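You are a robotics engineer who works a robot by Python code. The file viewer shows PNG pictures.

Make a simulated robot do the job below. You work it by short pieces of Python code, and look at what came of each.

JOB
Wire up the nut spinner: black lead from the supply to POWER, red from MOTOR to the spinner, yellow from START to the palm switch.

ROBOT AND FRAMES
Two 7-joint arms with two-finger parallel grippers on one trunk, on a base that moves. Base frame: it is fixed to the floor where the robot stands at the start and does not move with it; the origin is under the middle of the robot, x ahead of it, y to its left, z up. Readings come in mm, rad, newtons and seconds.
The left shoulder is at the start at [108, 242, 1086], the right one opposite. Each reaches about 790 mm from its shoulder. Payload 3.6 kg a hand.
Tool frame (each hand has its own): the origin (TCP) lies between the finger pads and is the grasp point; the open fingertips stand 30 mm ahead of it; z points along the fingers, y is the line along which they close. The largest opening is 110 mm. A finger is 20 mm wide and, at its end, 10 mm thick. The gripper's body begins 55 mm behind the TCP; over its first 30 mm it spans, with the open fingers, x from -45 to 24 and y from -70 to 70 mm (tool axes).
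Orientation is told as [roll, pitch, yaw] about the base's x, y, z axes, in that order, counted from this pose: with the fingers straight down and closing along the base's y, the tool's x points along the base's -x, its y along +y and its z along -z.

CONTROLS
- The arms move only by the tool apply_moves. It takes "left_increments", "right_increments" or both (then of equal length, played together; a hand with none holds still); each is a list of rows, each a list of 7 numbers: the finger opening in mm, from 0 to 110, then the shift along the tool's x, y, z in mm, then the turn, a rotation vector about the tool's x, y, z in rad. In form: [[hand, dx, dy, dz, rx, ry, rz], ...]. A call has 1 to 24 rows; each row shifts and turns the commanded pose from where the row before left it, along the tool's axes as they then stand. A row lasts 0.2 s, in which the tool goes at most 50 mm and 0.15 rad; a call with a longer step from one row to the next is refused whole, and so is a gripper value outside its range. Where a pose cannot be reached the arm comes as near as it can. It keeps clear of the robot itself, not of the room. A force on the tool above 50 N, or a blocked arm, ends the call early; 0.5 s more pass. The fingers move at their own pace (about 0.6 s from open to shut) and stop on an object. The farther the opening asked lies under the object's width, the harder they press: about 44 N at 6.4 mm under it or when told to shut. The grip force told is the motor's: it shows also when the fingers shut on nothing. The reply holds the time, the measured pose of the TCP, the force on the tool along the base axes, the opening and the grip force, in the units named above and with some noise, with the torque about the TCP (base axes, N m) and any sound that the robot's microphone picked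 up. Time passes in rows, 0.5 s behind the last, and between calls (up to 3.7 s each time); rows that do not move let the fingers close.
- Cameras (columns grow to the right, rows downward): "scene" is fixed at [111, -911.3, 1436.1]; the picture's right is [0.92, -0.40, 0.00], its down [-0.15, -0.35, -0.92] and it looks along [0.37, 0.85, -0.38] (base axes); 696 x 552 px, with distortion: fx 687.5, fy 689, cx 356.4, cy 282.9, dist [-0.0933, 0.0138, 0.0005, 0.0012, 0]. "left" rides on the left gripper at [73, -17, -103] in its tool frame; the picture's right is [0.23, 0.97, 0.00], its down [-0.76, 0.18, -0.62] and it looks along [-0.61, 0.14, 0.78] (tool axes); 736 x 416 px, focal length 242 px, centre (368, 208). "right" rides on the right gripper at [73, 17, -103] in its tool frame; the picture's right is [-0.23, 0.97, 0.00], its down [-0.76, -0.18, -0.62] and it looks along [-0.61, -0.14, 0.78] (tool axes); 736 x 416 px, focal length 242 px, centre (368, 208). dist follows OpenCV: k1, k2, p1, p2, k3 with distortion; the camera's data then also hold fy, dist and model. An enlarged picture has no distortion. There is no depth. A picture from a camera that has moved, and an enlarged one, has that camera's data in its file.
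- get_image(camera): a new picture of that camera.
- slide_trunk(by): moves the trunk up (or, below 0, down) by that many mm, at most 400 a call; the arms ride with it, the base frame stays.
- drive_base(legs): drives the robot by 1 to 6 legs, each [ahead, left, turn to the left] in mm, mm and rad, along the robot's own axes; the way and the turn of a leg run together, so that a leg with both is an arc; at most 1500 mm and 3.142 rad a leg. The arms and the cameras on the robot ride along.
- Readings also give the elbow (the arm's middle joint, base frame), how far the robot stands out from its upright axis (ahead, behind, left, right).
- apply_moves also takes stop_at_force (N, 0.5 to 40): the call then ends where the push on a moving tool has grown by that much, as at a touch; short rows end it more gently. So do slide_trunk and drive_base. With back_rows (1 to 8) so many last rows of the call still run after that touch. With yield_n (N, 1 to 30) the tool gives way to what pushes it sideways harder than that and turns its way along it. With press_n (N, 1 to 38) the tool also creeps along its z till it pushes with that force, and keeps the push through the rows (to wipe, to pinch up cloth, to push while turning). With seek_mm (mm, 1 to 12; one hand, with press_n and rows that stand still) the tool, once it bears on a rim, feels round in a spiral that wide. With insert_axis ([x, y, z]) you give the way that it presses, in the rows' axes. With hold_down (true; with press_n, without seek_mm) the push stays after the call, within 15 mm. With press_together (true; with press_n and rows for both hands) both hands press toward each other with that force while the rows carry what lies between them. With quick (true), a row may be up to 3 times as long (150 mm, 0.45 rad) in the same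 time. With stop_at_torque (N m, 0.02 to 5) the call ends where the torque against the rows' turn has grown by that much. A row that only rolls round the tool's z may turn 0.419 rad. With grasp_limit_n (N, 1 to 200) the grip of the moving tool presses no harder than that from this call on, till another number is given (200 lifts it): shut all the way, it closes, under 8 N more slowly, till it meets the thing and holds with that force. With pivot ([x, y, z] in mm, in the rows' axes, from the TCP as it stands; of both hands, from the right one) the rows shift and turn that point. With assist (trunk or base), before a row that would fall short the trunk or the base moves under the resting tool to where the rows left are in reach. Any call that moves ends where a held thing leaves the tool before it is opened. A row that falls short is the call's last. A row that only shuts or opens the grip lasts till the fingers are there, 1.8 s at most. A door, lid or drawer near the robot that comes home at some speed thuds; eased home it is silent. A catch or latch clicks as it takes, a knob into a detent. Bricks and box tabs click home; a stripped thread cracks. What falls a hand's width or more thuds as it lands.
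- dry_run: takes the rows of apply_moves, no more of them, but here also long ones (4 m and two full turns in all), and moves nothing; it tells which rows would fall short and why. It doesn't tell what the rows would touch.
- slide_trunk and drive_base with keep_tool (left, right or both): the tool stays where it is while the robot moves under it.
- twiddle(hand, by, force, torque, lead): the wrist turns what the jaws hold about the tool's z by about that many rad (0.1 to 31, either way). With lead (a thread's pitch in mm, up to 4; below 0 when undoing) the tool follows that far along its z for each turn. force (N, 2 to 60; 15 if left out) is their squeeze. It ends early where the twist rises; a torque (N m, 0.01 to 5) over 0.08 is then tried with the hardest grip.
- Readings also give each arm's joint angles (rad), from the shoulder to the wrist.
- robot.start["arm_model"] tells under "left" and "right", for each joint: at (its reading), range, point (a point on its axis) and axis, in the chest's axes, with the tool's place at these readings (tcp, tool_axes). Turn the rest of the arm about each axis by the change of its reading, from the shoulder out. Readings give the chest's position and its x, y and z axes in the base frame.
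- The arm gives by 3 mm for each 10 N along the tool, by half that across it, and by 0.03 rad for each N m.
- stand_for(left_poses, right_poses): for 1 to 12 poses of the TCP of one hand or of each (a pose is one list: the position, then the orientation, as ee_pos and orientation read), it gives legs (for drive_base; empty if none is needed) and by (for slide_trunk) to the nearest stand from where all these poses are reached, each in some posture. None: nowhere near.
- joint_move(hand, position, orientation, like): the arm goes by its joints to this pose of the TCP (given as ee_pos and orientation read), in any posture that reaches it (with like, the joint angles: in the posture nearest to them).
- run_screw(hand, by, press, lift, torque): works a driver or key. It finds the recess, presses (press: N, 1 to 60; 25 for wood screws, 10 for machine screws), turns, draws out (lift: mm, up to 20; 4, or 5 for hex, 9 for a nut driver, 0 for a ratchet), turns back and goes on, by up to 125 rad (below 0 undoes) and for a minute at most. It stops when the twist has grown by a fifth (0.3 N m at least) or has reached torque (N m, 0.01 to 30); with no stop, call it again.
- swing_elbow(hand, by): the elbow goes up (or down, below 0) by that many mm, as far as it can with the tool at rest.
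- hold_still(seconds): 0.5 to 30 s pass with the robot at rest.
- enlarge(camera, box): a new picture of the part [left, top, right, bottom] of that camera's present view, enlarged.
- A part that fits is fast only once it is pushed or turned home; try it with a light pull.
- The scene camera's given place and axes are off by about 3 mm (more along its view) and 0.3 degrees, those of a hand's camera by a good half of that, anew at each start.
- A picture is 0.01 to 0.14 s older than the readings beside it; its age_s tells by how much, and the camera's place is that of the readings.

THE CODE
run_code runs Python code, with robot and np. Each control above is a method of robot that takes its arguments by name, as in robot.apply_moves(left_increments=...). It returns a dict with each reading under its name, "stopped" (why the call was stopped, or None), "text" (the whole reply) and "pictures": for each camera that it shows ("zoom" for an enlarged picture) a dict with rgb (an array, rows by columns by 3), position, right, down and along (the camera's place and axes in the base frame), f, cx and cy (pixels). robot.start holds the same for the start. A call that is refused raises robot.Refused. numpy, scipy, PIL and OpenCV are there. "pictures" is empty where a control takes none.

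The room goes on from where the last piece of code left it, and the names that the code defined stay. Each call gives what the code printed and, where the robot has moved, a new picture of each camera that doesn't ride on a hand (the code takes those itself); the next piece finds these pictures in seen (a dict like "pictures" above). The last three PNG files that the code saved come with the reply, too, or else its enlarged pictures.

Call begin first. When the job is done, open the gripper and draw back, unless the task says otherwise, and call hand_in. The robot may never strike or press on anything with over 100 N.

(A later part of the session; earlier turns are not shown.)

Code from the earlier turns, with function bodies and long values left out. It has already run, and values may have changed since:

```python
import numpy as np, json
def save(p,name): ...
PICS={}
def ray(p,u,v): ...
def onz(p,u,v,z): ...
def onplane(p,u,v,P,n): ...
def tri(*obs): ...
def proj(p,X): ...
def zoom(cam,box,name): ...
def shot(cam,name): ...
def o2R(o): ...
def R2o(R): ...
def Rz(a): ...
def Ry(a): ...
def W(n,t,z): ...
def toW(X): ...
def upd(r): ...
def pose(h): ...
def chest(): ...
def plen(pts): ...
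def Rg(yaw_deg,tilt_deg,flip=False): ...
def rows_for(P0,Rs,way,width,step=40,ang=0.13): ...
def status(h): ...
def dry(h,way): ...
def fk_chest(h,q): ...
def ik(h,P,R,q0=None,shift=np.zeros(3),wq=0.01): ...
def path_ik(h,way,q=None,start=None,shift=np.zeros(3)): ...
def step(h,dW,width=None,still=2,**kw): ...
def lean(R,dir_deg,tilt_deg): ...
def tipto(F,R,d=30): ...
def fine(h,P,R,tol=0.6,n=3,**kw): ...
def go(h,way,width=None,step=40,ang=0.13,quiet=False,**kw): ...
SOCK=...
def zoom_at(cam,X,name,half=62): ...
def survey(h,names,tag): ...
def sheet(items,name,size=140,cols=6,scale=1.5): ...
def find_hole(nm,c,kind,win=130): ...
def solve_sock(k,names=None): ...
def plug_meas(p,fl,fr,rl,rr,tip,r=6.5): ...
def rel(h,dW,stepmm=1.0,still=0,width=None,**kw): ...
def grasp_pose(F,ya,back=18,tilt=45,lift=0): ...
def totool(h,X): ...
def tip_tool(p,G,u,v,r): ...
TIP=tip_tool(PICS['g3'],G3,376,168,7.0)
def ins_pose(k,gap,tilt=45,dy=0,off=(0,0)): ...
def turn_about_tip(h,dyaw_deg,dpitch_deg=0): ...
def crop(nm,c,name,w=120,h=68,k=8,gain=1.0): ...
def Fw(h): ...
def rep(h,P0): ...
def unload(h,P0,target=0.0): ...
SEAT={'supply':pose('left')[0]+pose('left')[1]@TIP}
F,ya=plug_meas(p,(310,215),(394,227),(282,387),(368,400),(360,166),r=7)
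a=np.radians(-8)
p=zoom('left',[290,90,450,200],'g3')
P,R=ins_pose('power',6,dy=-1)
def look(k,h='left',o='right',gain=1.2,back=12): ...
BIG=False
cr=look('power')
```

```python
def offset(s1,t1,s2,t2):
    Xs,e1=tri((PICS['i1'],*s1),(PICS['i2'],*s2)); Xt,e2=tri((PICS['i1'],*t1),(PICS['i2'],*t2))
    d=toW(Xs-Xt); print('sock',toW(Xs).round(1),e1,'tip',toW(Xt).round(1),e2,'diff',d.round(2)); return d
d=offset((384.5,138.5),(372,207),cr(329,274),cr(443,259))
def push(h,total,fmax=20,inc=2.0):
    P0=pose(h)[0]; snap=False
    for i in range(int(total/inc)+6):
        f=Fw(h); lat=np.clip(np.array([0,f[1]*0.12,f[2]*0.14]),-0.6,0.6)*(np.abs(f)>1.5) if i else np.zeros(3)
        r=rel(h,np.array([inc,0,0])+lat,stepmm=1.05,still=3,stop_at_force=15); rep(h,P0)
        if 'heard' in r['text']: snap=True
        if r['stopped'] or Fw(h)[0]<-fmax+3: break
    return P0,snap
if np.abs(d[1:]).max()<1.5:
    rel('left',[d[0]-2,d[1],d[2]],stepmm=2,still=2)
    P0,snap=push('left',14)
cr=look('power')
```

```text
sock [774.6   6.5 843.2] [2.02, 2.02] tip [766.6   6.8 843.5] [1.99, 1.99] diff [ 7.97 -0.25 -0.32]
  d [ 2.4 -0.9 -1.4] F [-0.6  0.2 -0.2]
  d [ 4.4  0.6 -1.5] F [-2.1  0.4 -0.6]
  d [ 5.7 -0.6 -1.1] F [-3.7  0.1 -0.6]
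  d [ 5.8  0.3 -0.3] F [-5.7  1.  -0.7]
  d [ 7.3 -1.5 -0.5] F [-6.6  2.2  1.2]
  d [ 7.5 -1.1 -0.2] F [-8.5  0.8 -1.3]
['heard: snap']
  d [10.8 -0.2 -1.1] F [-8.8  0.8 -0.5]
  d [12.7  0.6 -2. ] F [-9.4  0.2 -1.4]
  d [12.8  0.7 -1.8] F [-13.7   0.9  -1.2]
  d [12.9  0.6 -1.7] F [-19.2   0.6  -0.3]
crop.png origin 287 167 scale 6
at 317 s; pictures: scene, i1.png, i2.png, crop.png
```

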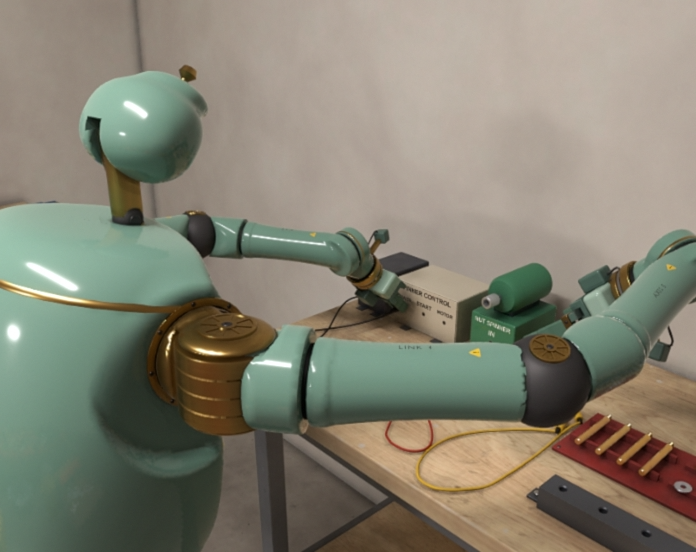

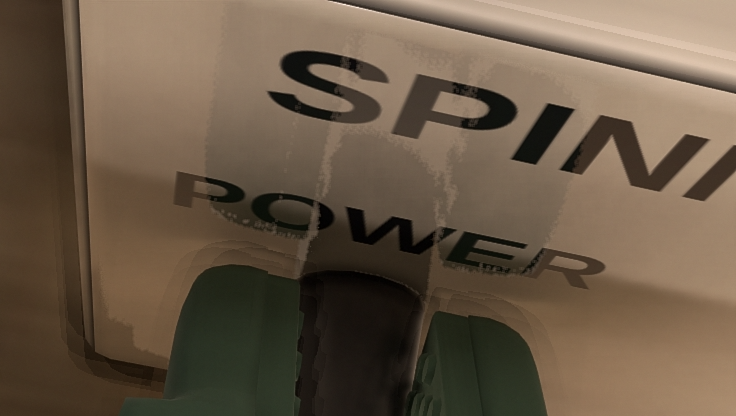

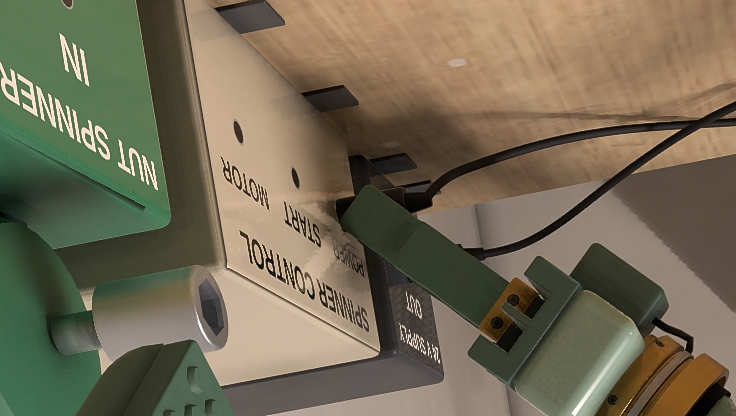

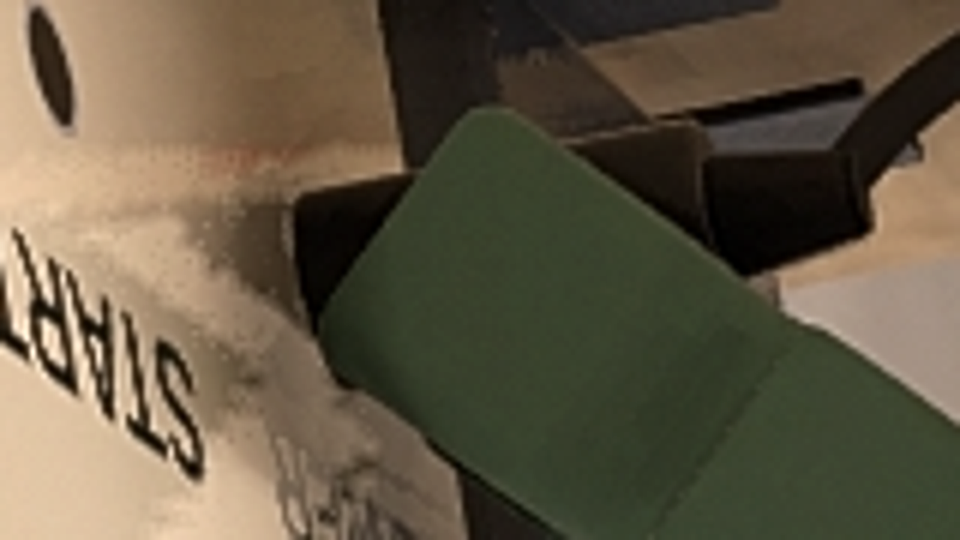

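```python
def finish(h,k,P0):
    def to(target,n=6):
        for i in range(n):
            f=Fw(h)-np.array([target,0,0])
            if abs(f[0])<1.0: break
            rel(h,np.clip(f*np.array([0.26,0.08,0.1]),-4,4),stepmm=2,still=3); rep(h,P0)
    to(0); print('pull'); to(3.0); print('relax'); to(-1.5)
    P,R=pose(h); SEAT[k]=P+R@TIP; print('tip when seated',toW(SEAT[k]))
    step(h,[0,0,0],width=28,still=2)
    rel(h,[-20,0,35],stepmm=8,still=1)
finish('left','power',P0)
cr=look('power')
go('left',[(W(640,-60,940),Rg(0,40,True)),(W(580,-140,940),Rg(0,30,True))],width=80,step=25)
upd(robot.hold_still(seconds=0.5))
p=shot('left','l14')
```

```text
d [12.8  0.6 -2. ] F [-10.2   2.1   0.5]
  d [12.6  0.6 -2.2] F [-2.7 -1.   0.3]
  d [12.6  0.6 -2.3] F [-1.7 -0.3  1.2]
  d [12.5  0.7 -2.3] F [2.2 0.1 0.2]
  d [12.5  0.7 -2.3] F [ 0.8 -1.4 -0.1]
pull
  d [12.5  0.8 -2.3] F [ 0.7 -2.2 -1.2]
  d [12.5  0.7 -2.3] F [ 2.4  0.5 -0.6]
relax
  d [12.5  0.7 -2.2] F [-1.2  0.5 -0.8]
tip when seated [785.736   8.222 842.648]
crop.png origin 280 169 scale 6
left W=[ 580.3 -140.6  940.7] o=[-0.005  0.521 -2.808] w=80.4 g=0.1 F=[ 1.3  0.1 -0.1] q=[1.822, 0.182, -1.525, 1.695, 1.689, -1.939, -1.004] err [ 0.3 -0.6  0.7] 0.006
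at 331 s; pictures: scene, i2.png, crop.png, l14.png
```

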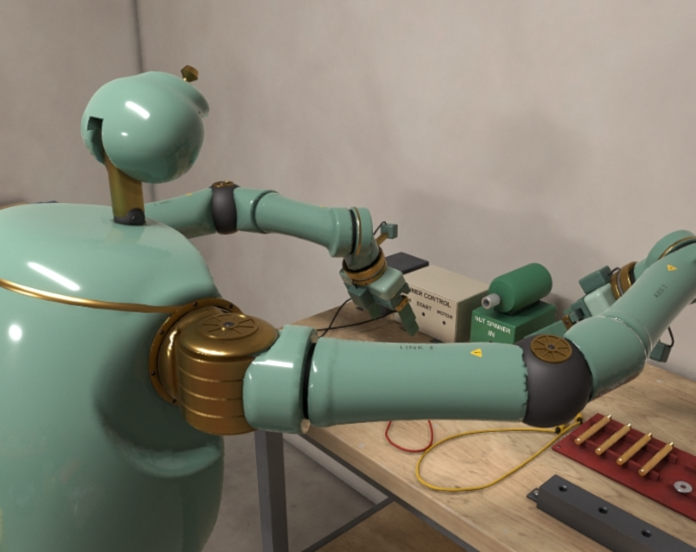

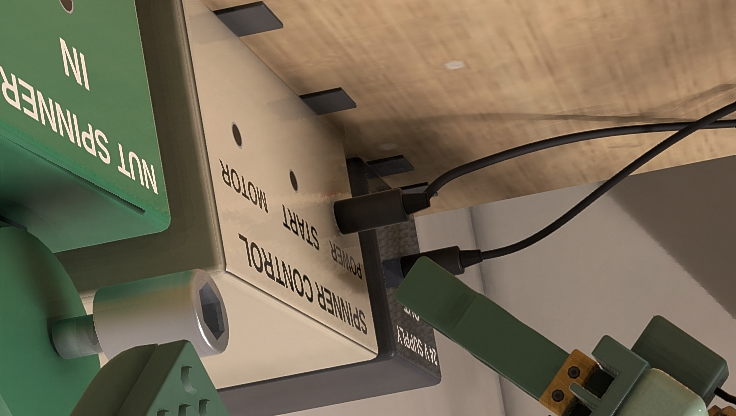

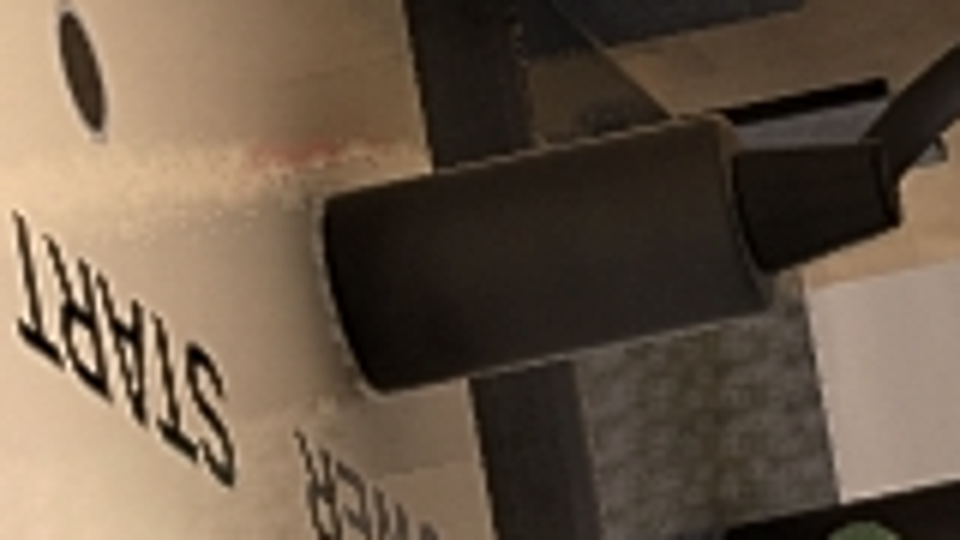

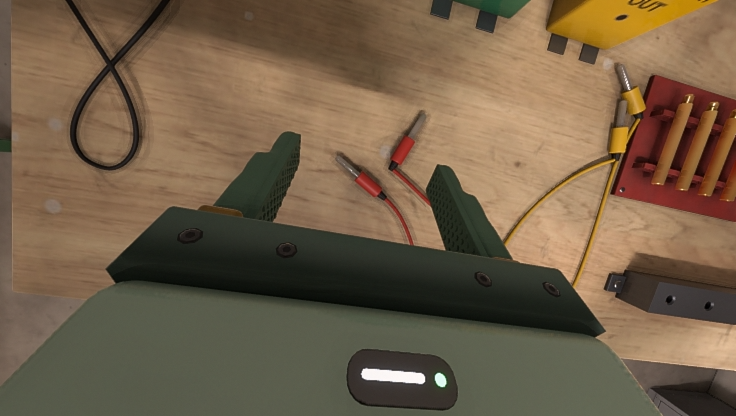

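```python
p=PICS['l14']
ra=toW(onz(p,337,154,806.5)); rb=toW(onz(p,384,197,806.5)); ya=np.degrees(np.arctan2(*(ra-rb)[1::-1])); print(ra,rb,ya)
ra2=toW(onz(p,424,111,806.5)); rb2=toW(onz(p,391,168,806.5)); ya2=np.degrees(np.arctan2(*(ra2-rb2)[1::-1])); print(ra2,rb2,ya2)
F=ra-30*(ra-rb)/np.linalg.norm(ra-rb)
wayL=[(W(600,20,1020),Rg(-130,15)),(W(650,130,1000),Rg(-90,50))]
path_ik('left',wayL); dry('left',wayL)
P,R=grasp_pose(F,ya,back=25,lift=40)
wayR=[(W(560,-380,1020),Rg(-260,10)),(W(540,-280,980),Rg(ya,25,True)),(P,R)]
path_ik('right',wayR+[(W(700,-104,866),Rg(0,45,True)),(W(742,-104,866),Rg(0,45,True))])
```

```text
[ 603.649 -116.853  806.5  ] [ 569.196 -174.828  806.5  ] 59.27826909363519
[ 665.711 -197.246  806.5  ] [ 601.162 -175.648  806.5  ] -18.500233792941156
   [ 600.   20. 1020.] [ 1.94  0.49 -1.4   1.26  2.68 -2.24 -0.61] 0.4
   [ 650.  130. 1000.] [ 1.42  0.62 -0.53  1.07  2.53 -2.23 -0.34] 0.4
every row is in reach
   [ 560. -380. 1020.] [ 2.11  0.86 -1.61  1.61 -1.9   2.02  1.49] 0.0
   [ 540. -280.  980.] [ 2.01  0.88 -1.61  1.97 -1.84  1.41 -0.35] 0.0
   [ 568. -176.  868.] [ 1.62  0.71 -1.61  1.92 -2.18  0.81  0.07] 0.1
   [ 700. -104.  866.] [ 1.97 -0.03 -2.12  1.25 -2.44  1.13  1.34] 0.4
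   [ 742. -104.  866.] [ 1.88 -0.09 -2.06  0.99 -2.36  1.06  1.14] 0.1
at 331 s; pictures: scene
```

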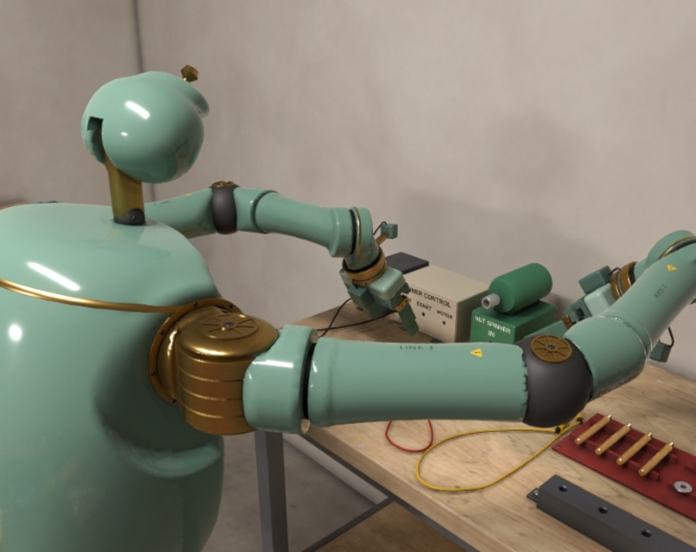

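```python
go('left',wayL,width=110)
dry('right',wayR)
go('right',wayR,width=34,step=25)
upd(robot.hold_still(seconds=0.5))
p=shot('left','l16')
p=zoom('right',[270,90,470,203],'g1')
```

```text
left W=[649.5 131.5 999. ] o=[ 0.001 -0.875 -1.241] w=109.8 g=0.0 F=[-1.  -0.3 -0.1] q=[1.665, 0.785, -1.141, 1.082, 2.745, -1.852, -0.649] err [-0.5  1.5 -1. ] 0.003
every row is in reach
right W=[ 567.9 -176.3  867.6] o=[-0.007  0.786 -1.782] w=38.1 g=0.0 F=[-1.  -0.4  0.5] q=[1.501, 0.716, -1.454, 1.93, -2.225, 0.923, -0.019] err [-0.4 -0.  -0.2] 0.005
at 343 s; pictures: scene, l16.png, g1.png
```

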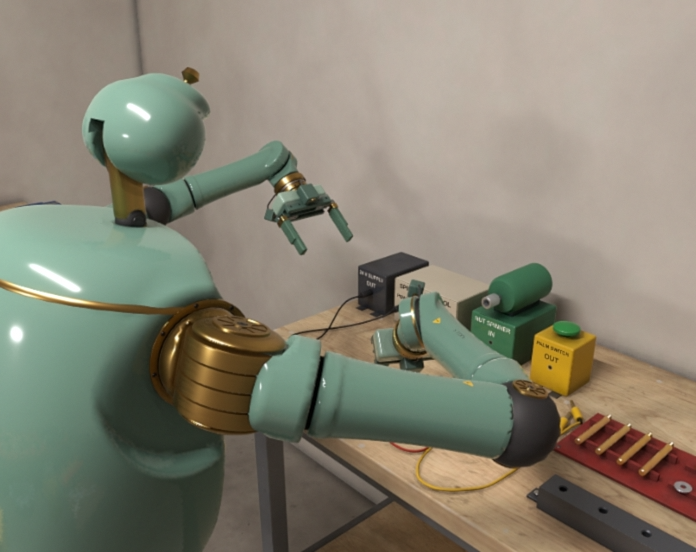

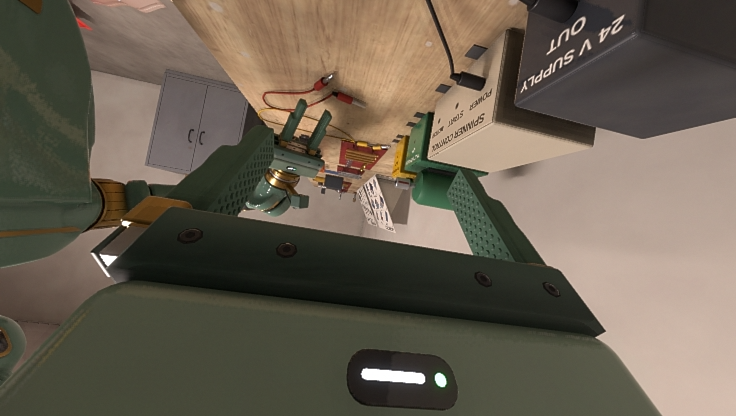

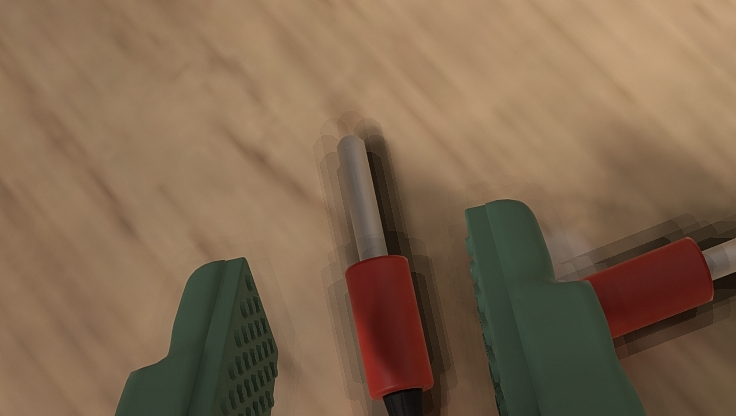

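```python
p=PICS['g1']
F,ya=plug_meas(p,(346,269),(407,258),(372,399),(433,388),(349,135),r=7)
P,R=grasp_pose(F,ya,back=19,lift=18)
go('right',[(P,R)],width=22,step=8); fine('right',P,R,tol=1.0)
p=zoom('right',[290,90,450,200],'g1b')
rel('right',[0,0,-22],stop_at_force=2.5); print(status('right'))
p=zoom('right',[290,80,450,190],'g2')
```

```text
front [ 587.4 -144.   806.5] rear [ 573.3 -169.1  806.5] tip [ 601.5 -118.   806.5] dia 13.3 13.0 len 28.7 pin 29.6 yaw 60.8 61.1
right W=[ 571.7 -173.3  845. ] o=[ 0.008  0.786 -1.735] w=23.0 g=0.1 F=[-1.  -0.2 -0.3] q=[1.466, 0.695, -1.471, 1.874, -2.201, 0.874, -0.091] err [ 0.4 -0.3 -0.8] 0.006
right W=[ 571.7 -173.3  845. ] o=[ 0.008  0.786 -1.735] w=23.0 g=0.1 F=[-1.  -0.2 -0.3] q=[1.466, 0.695, -1.471, 1.874, -2.201, 0.874, -0.091] err [ 0.4 -0.3 -0.8]
["stopped in row 20 (right hand): the force on the tool changed by as much as was asked; the commanded pose now lies on the row's line, as far along as the tool got"]
right W=[ 572.3 -172.9  829.1] o=[ 0.007  0.784 -1.736] w=21.4 g=0.0 F=[ 0.1  0.8 -0.2] q=[1.433, 0.688, -1.477, 1.852, -2.213, 0.846, -0.096]
at 349 s; pictures: scene, g1b.png, g2.png
```

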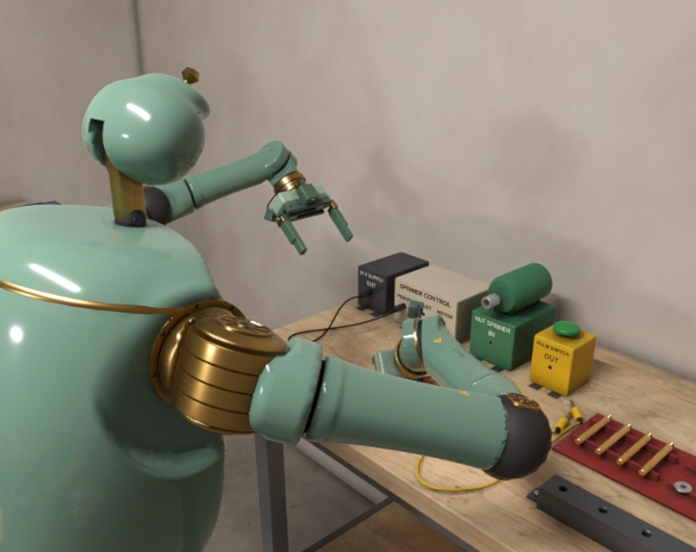

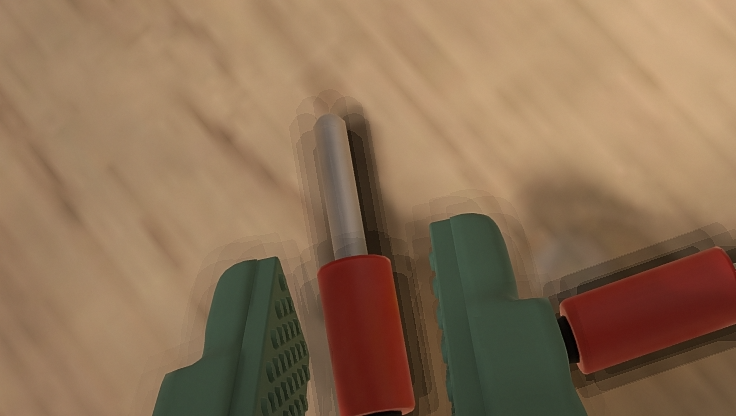

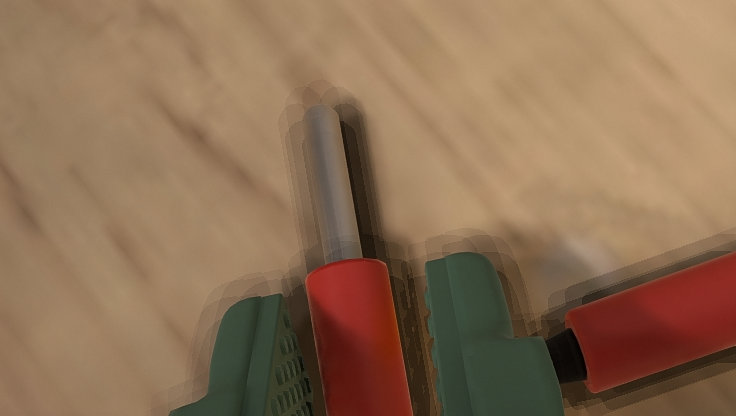

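```python
def clearance(p,h,cl,crn,fl,fr):
    P,R=pose(h)
    c=[totool(h,onplane(p,*x,P+R@[0,0,30],R[:,2])) for x in (cl,crn)]; cm=(c[0]+c[1])/2
    f=totool(h,(onz(p,*fl,P[2]-22.3)+onz(p,*fr,P[2]-22.3))/2)
    out=((f[0]+f[2])-(cm[0]+cm[2]))*0.7071; print('corner',cm,'front',f,'clear',round(out,1)); return out
cl=clearance(PICS['g2'],'right',(280,294),(426,262),(306,275),(388,263))
a=np.radians(ya); b=max(0,4.2-cl)
rel('right',[-b*np.cos(a),-b*np.sin(a),0.2],stepmm=3,still=1)
step('right',[0,0,0],width=16,still=1,grasp_limit_n=200)
step('right',[0,0,0],width=0,still=3,grasp_limit_n=40); print(status('right'))
upd(robot.hold_still(seconds=0.5))
p=zoom('right',[290,80,450,190],'g3'); G3=pose('right')
rel('right',[0,0,42],stepmm=4,still=2); print(status('right'))
p=zoom('right',[290,80,450,190],'g4')
P,R=pose('right')
p=zoom_at('left',P+R@[15,0,45],'g5',half=62)
```

```text
corner [ 9.096  1.753 30.   ] front [ 6.935  0.253 38.411] clear 4.4
right W=[ 572.2 -172.7  828.8] o=[ 0.004  0.787 -1.737] w=12.6 g=43.8 F=[-0.   0.2  2.8] q=[1.429, 0.688, -1.475, 1.85, -2.211, 0.841, -0.098]
right W=[ 571.2 -172.4  869.8] o=[ 0.003  0.787 -1.737] w=12.6 g=43.8 F=[-0.2 -0.8  0.2] q=[1.504, 0.7, -1.443, 1.899, -2.175, 0.925, -0.096]
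at 354 s; pictures: scene, g3.png, g4.png, g5.png
```

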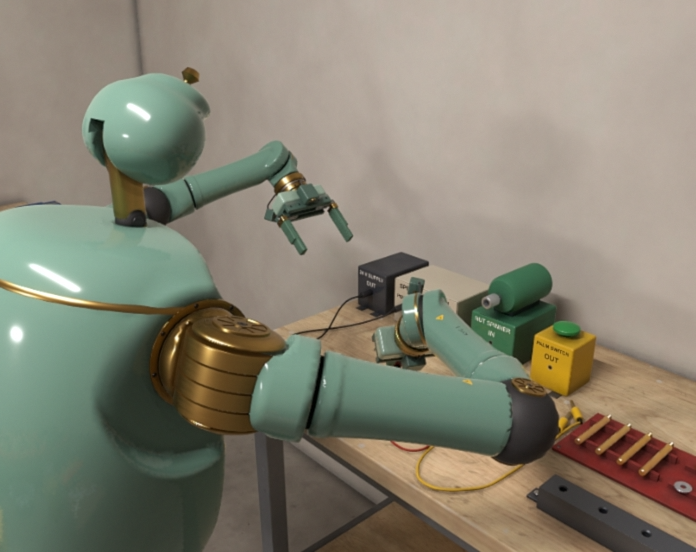

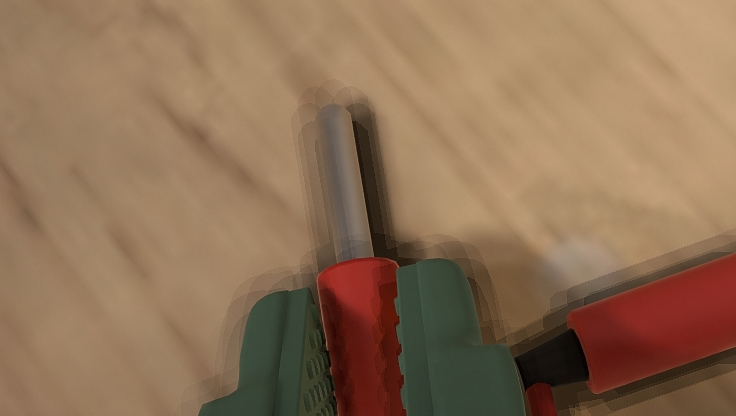

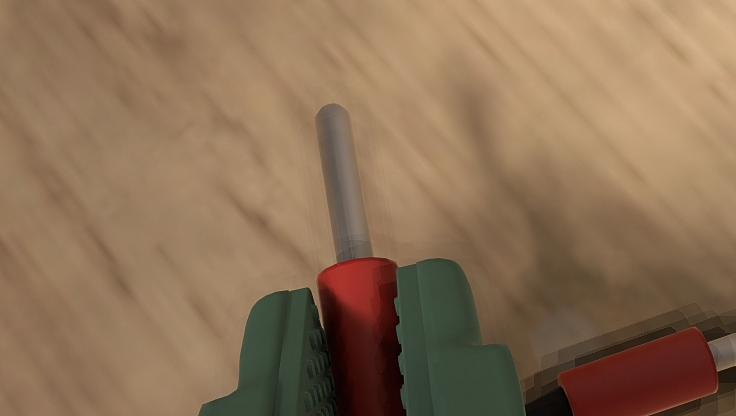

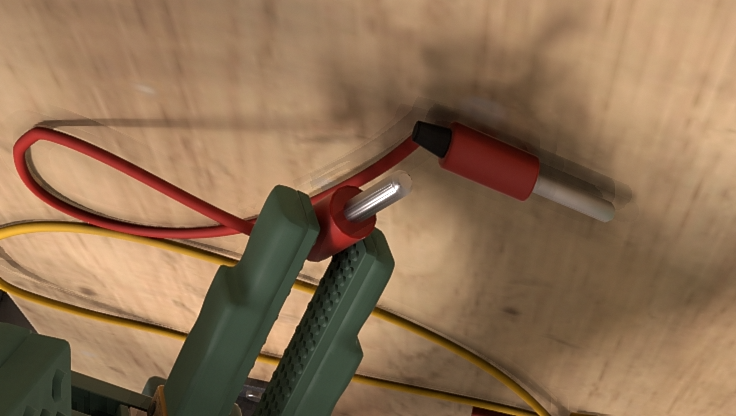

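```python
def held(p,G,tip,base,r=6.7):
    P,R=G; z=P[2]-29.3+r
    a=onz(p,*tip,z); b=onz(p,*base,z); ax=R.T@(a-b); ax/=np.linalg.norm(ax)
    print('tip',R.T@(a-P),'axis',ax,'yaw in hand',np.degrees(np.arcsin(ax[1])).round(1)); return R.T@(a-P),ax
TIP,AX=held(PICS['g3'],G3,(331.5,103),(354,262))
for k in ['start','motor']:
    w=toW(SOCK[k]); SOCK[k]=W(w[0]+0.7,w[1]+0.3,843.3)
DY=np.degrees(np.arcsin(AX[1]))   # tool +y is -t when flipped, so a plug leaning to +y needs the hand turned left
P,R=ins_pose('motor',45,dy=DY)
go('right',[(W(620,-140,885),Rg(30,45,True)),(P+[0,0,8],R)],step=8,ang=0.06)
P,R=ins_pose('motor',9,dy=DY)
go('right',[(P,R)],step=6); fine('right',P,R,tol=0.8)
BIG=True
cr=look('motor','right','left',back=18)
```

```text
tip [27.692  2.873 59.806] axis [0.706 0.024 0.708] yaw in hand 1.4
right W=[ 668.8 -102.4  875.1] o=[ 0.009  0.789 -2.777] w=12.6 g=44.4 F=[ 0.1 -0.6  0.1] q=[1.761, 0.11, -1.745, 1.438, -2.841, 1.491, 1.077] err [ 0.  -0.8  1.1] 0.008
right W=[ 706.4 -103.   863.9] o=[-0.002  0.786 -2.787] w=12.6 g=44.3 F=[0.2 0.3 0. ] q=[1.84, 0.033, -1.906, 1.243, -2.62, 1.244, 1.162] err [ 1.7 -1.4 -2.1] 0.005
right W=[ 704.3 -101.5  866.3] o=[ 0.006  0.78  -2.774] w=12.6 g=44.0 F=[ 0.2 -0.4 -0.3] q=[1.862, 0.03, -1.932, 1.25, -2.585, 1.23, 1.169] err [-0.4  0.1  0.3]
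crop.png origin 280 167 scale 6
at 363 s; pictures: scene, i1.png, i2.png, crop.png
```

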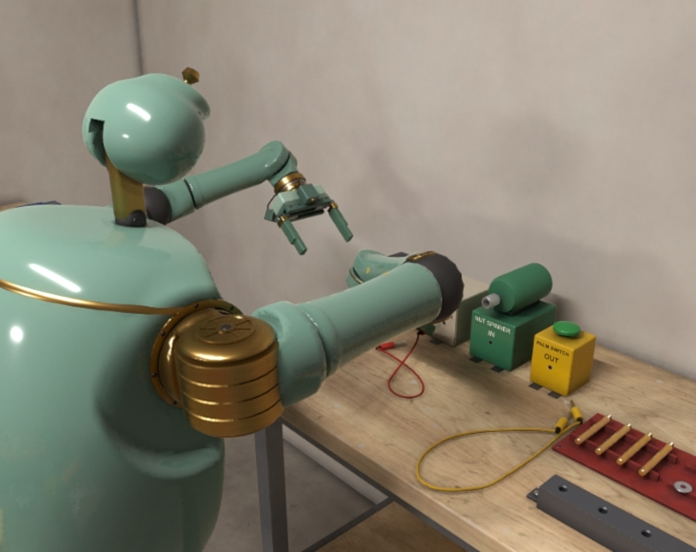

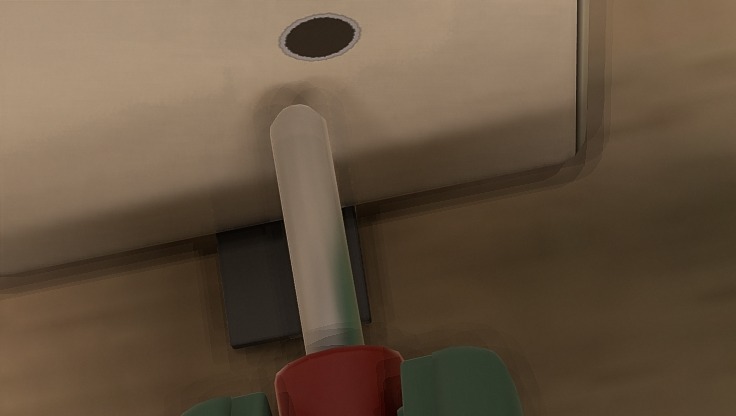

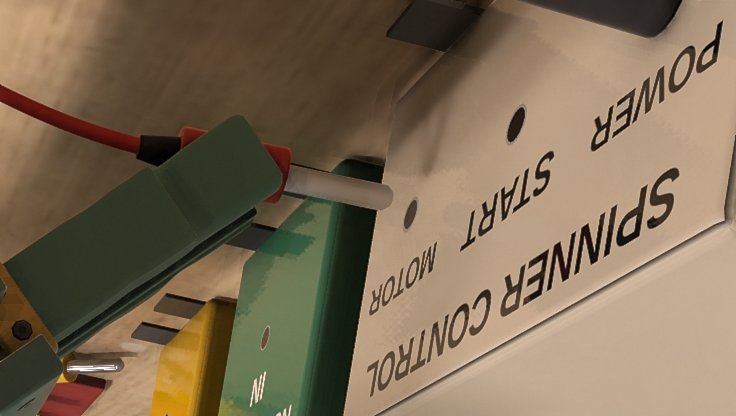

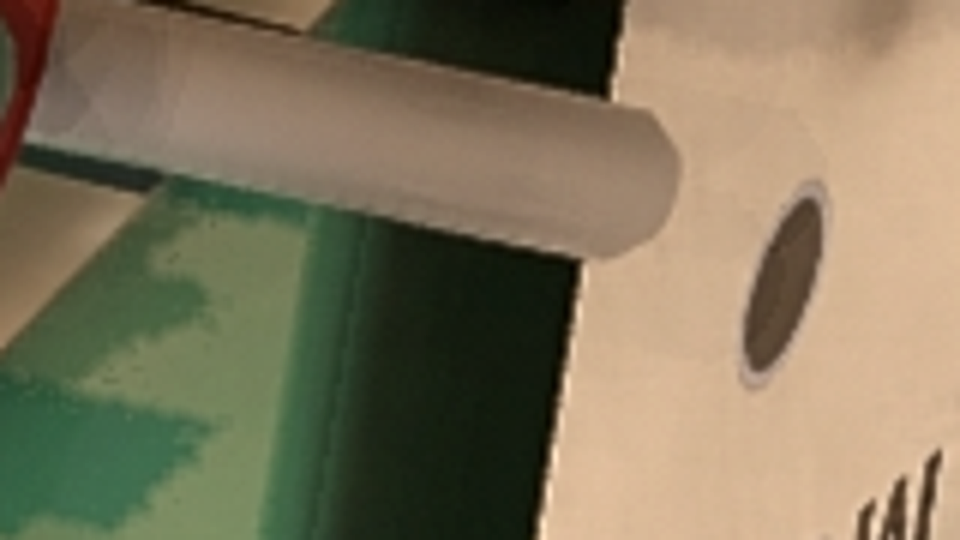

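```python
d=offset((320,37),(295,105),cr(784,285),cr(680,192))
def pin_dir(a1,b1,a2,b2):
    n1=np.cross(ray(PICS['i1'],*a1)[1],ray(PICS['i1'],*b1)[1]); n2=np.cross(ray(PICS['i2'],*a2)[1],ray(PICS['i2'],*b2)[1])
    v=toW(np.cross(n1,n2)); v/=np.linalg.norm(v)*np.sign(v[0]); print('pin yaw,pitch',np.degrees(np.arctan2(v[1],v[0])).round(1),np.degrees(np.arcsin(v[2])).round(1)); return v
v=pin_dir((298.5,130),(333,345),cr(590,178),cr(200,100))
rel('right',[d[0]-3.5,d[1],d[2]],stepmm=2,still=2)
cr=look('motor','right','left',back=18)
```

```text
sock [ 772.4 -103.2  841. ] [1.11, 1.11] tip [765.8 -99.4 839.9] [1.26, 1.26] diff [ 6.7  -3.86  1.09]
pin yaw,pitch 1.6 -1.6
crop.png origin 280 167 scale 6
at 364 s; pictures: scene, i1.png, i2.png, crop.png
```

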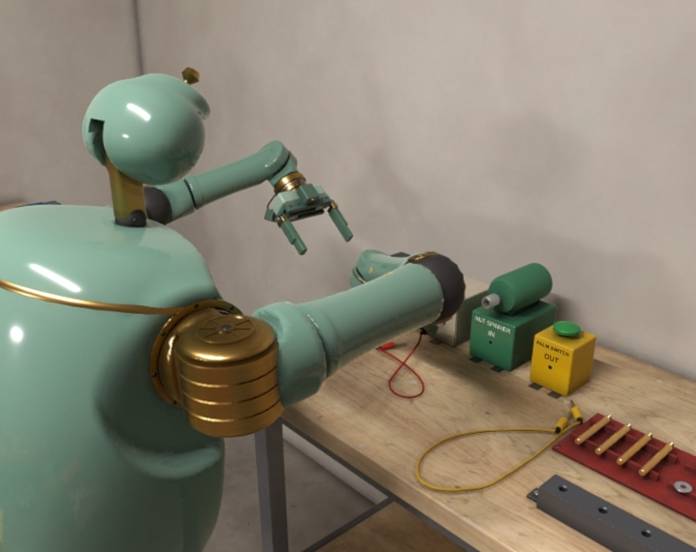

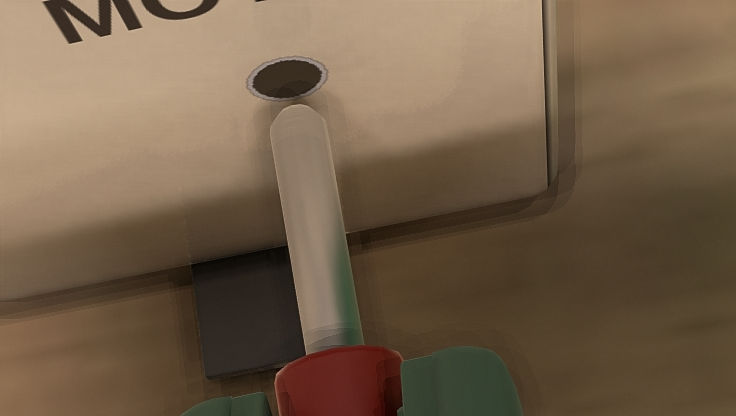

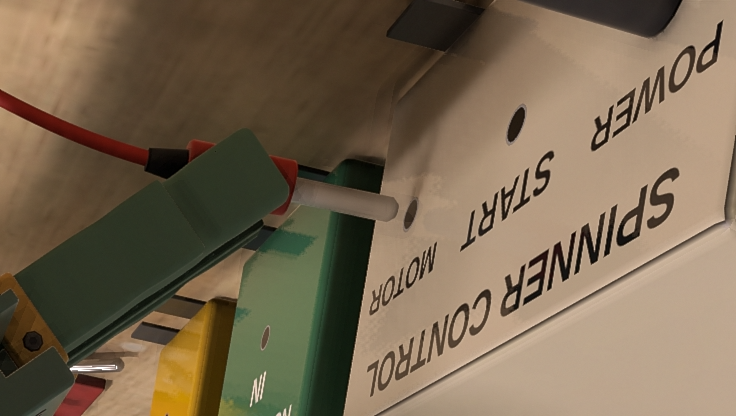

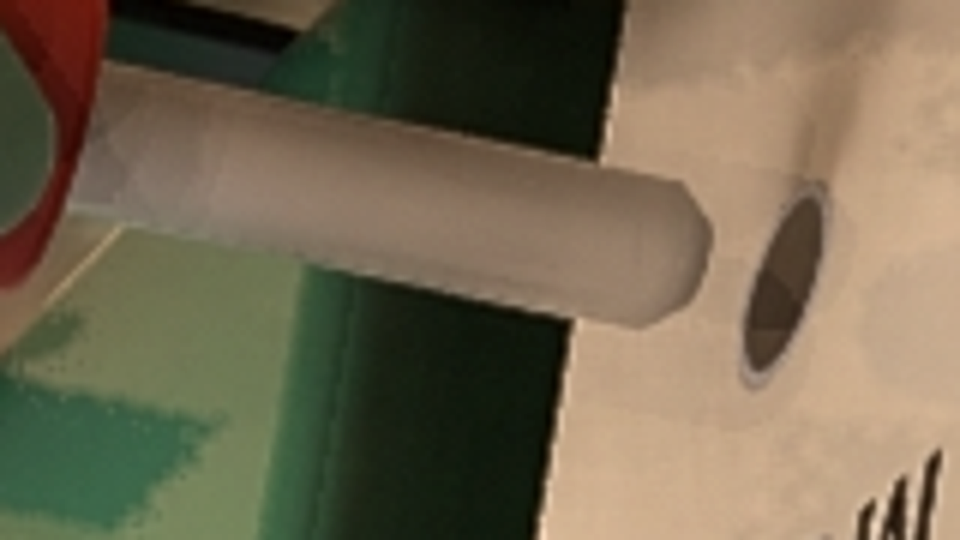

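```python
d=offset((287.5,78.5),(295,105),cr(784,285),cr(711,263))
v=pin_dir((298.5,130),(333,345),cr(590,242),cr(200,160))
turn_about_tip('right',-1.2,1.5)
cr=look('motor','right','left',back=18); print(status('right'))
```

```text
sock [ 773.  -104.4  840.5] [1.27, 1.27] tip [ 769.9 -104.9  840.1] [1.42, 1.42] diff [3.2  0.41 0.34]
pin yaw,pitch 1.5 -1.0
crop.png origin 280 167 scale 6
right W=[ 707.2 -104.   866.4] o=[ 0.009  0.813 -2.796] w=12.6 g=44.0 F=[ 1.3  0.2 -0.5] q=[1.878, 0.017, -1.97, 1.25, -2.609, 1.229, 1.232]
at 366 s; pictures: scene, i1.png, i2.png, crop.png
```

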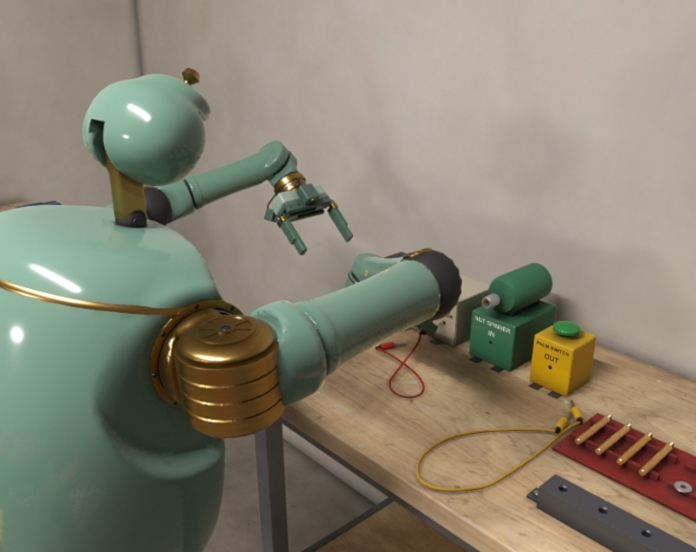

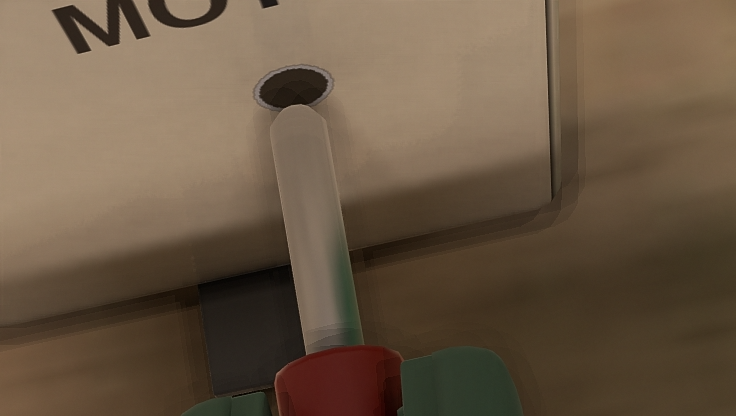

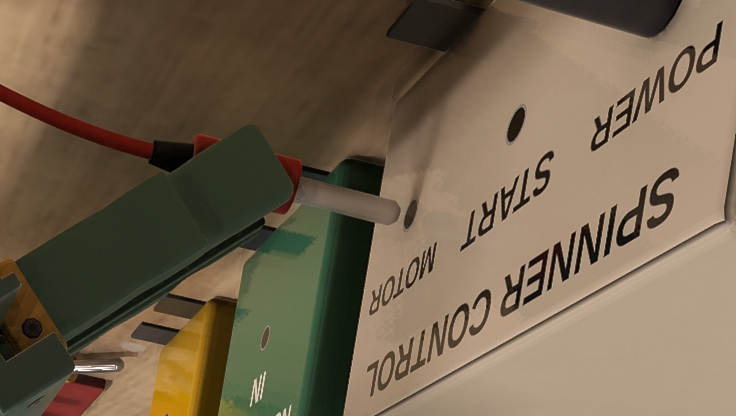

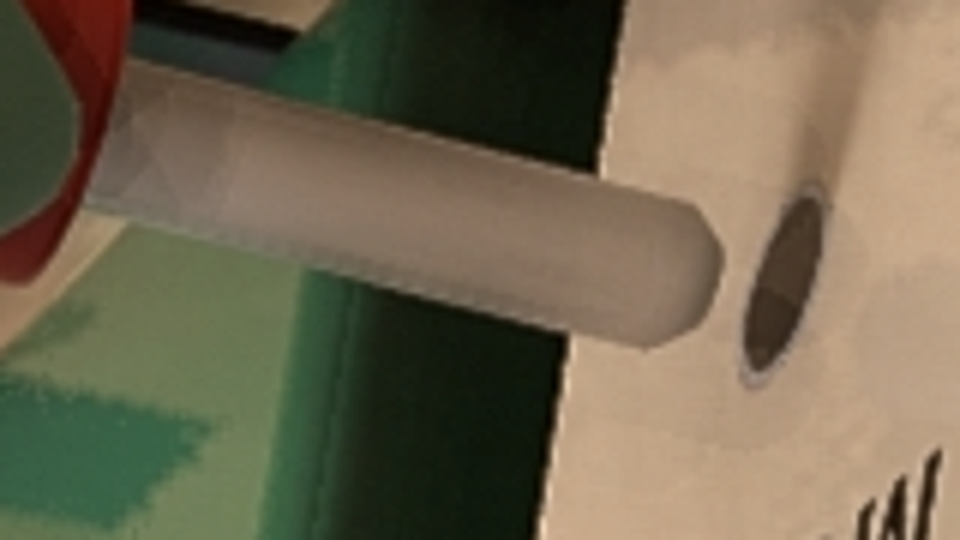

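```python
d=offset((293.5,88),(295,105),cr(784,285),cr(721,286))
P0,snap=push('right',36,fmax=20)
cr=look('motor','right','left',back=18)
```

```text
sock [ 772.8 -104.4  840.4] [0.98, 0.98] tip [ 770.1 -104.4  841.2] [1.15, 1.15] diff [ 2.72 -0.02 -0.79]
  d [ 0.7  0.8 -1.2] F [ 0.1  0.4 -0.1]
  d [ 4.2 -0.6 -0.6] F [ 0.   0.1 -0.6]
  d [ 5.9 -0.4 -1.3] F [ 0.1 -0.3 -0.2]
  d [ 7.3 -0.8 -1.4] F [-0.8  0.4 -0.9]
  d [ 9.4  0.3 -0.7] F [-0.6  0.4  0.8]
  d [10.7  0.1 -1.2] F [ 0.5 -0.4 -0.6]
  d [13.3  0.1 -1.5] F [-2.1 -0.2 -1.1]
  d [14.9 -0.4  0.9] F [-3.5 -0.7 -1.1]
  d [15.1 -1.3 -0.2] F [-4.9 -1.2 -1.4]
  d [16.9  0.4 -0.3] F [-2.8  0.  -1.3]
  d [19.2 -0.6 -1.4] F [-2.7 -0.5 -0.6]
  d [21.2  0.5 -0.5] F [-5.  -1.6 -0.1]
  d [22.6  1.2 -0.3] F [-8.1 -2.7 -0.1]
  d [23.5  0.  -1.9] F [-10.5  -1.9   0.1]
  d [25.7 -0.8 -1.7] F [-9.3 -1.5 -0.2]
  d [26.4  0.8  0. ] F [-8.4  0.1 -1.1]
  d [28.9  0.4 -1. ] F [-9.1 -0.8 -0.9]
  d [31.  -0.4 -0.9] F [-9.5  1.  -1.1]
['heard: snap']
  d [33.8 -0.5  0.7] F [-9.7 -0.  -1.9]
  d [33.3  0.4 -0.1] F [-11.7  -1.5  -1.2]
  d [33.4  0.4  0.1] F [-15.3  -2.3  -2.7]
  d [33.5  0.5  0.2] F [-22.5  -3.9  -0.1]
crop.png origin 280 169 scale 6
at 393 s; pictures: scene, i1.png, i2.png, crop.png
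```

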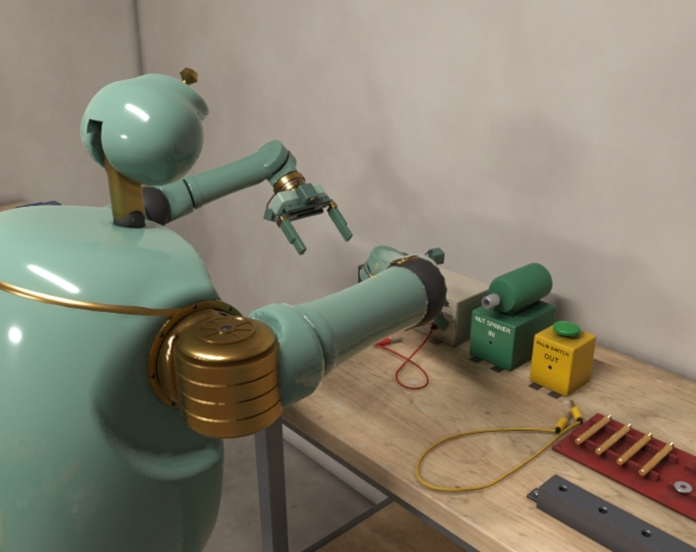

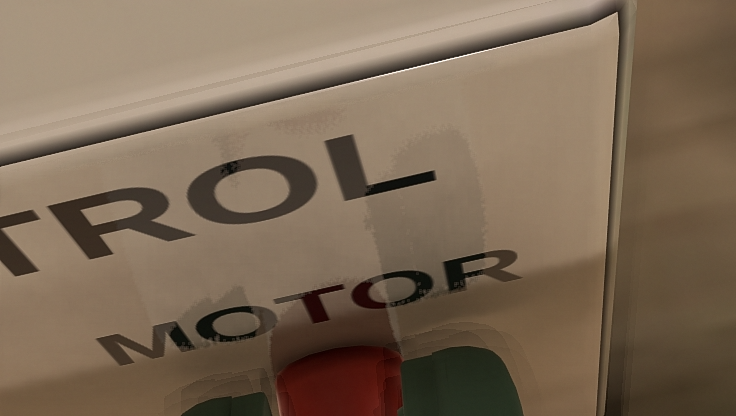

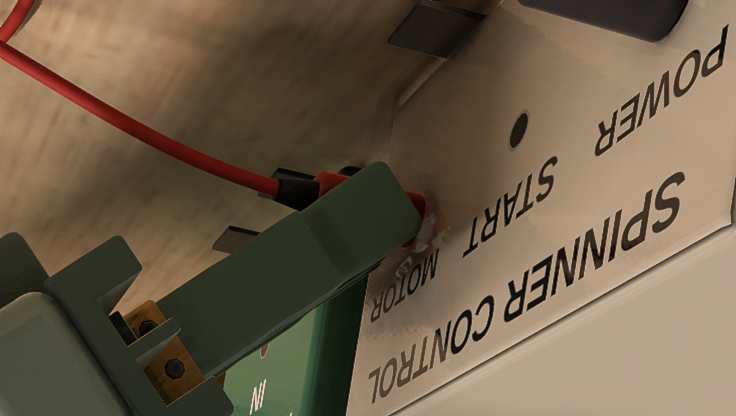

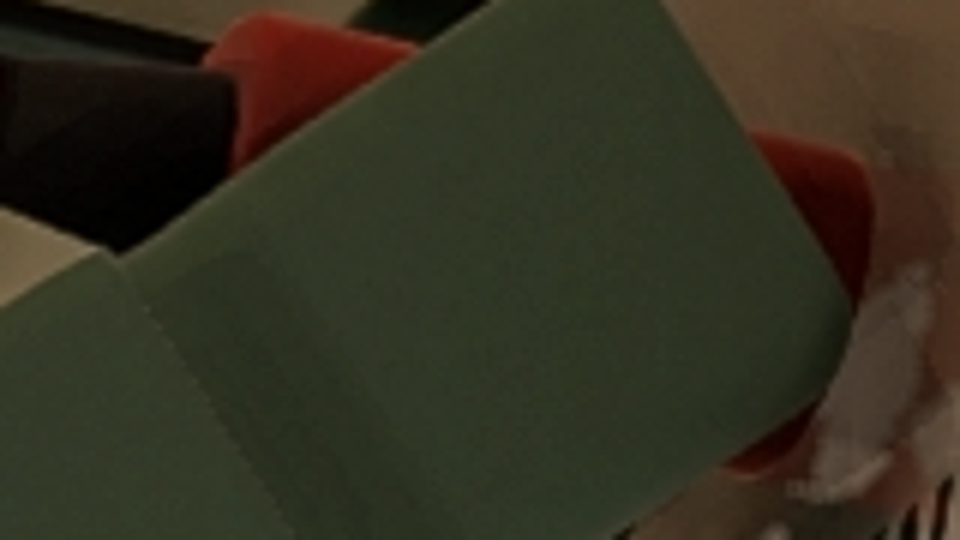

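```python
finish('right','motor',P0)
cr=look('motor','right','left',back=18)
go('right',[(W(660,-130,940),Rg(0,42,True)),(W(610,-150,950),Rg(0,30,True))],width=80,step=20)
upd(robot.hold_still(seconds=0.5))
p=shot('right','r14')
```

```text
d [33.4  0.5  0.1] F [-14.8  -1.2  -1.4]
  d [33.1  0.4 -0.4] F [-6.5 -1.   2.2]
  d [33.1  0.2 -0.5] F [-1.8  2.5 -0.7]
  d [33.1  0.2 -0.5] F [-1.5  2.7 -1.1]
  d [33.   0.  -0.6] F [ 1.6  3.5 -1.3]
  d [34.3  0.1 -1.2] F [-0.   2.4  2.1]
pull
  d [34.3  0.  -1.2] F [2.8 3.4 1.3]
relax
  d [34.3  0.  -1.2] F [0.6 2.  0.2]
  d [34.3  0.2 -1.1] F [-1.7  0.2  0. ]
tip when seated [ 804.026 -106.274  844.201]
crop.png origin 280 158 scale 6
right W=[ 610.2 -151.   949.7] o=[-0.002  0.521 -2.805] w=79.6 g=0.1 F=[-0.4 -0.3 -0.5] q=[2.128, 0.258, -1.862, 1.677, -2.255, 1.484, 1.049] err [ 0.2 -1.  -0.3] 0.006
at 407 s; pictures: scene, i2.png, crop.png, r14.png
```

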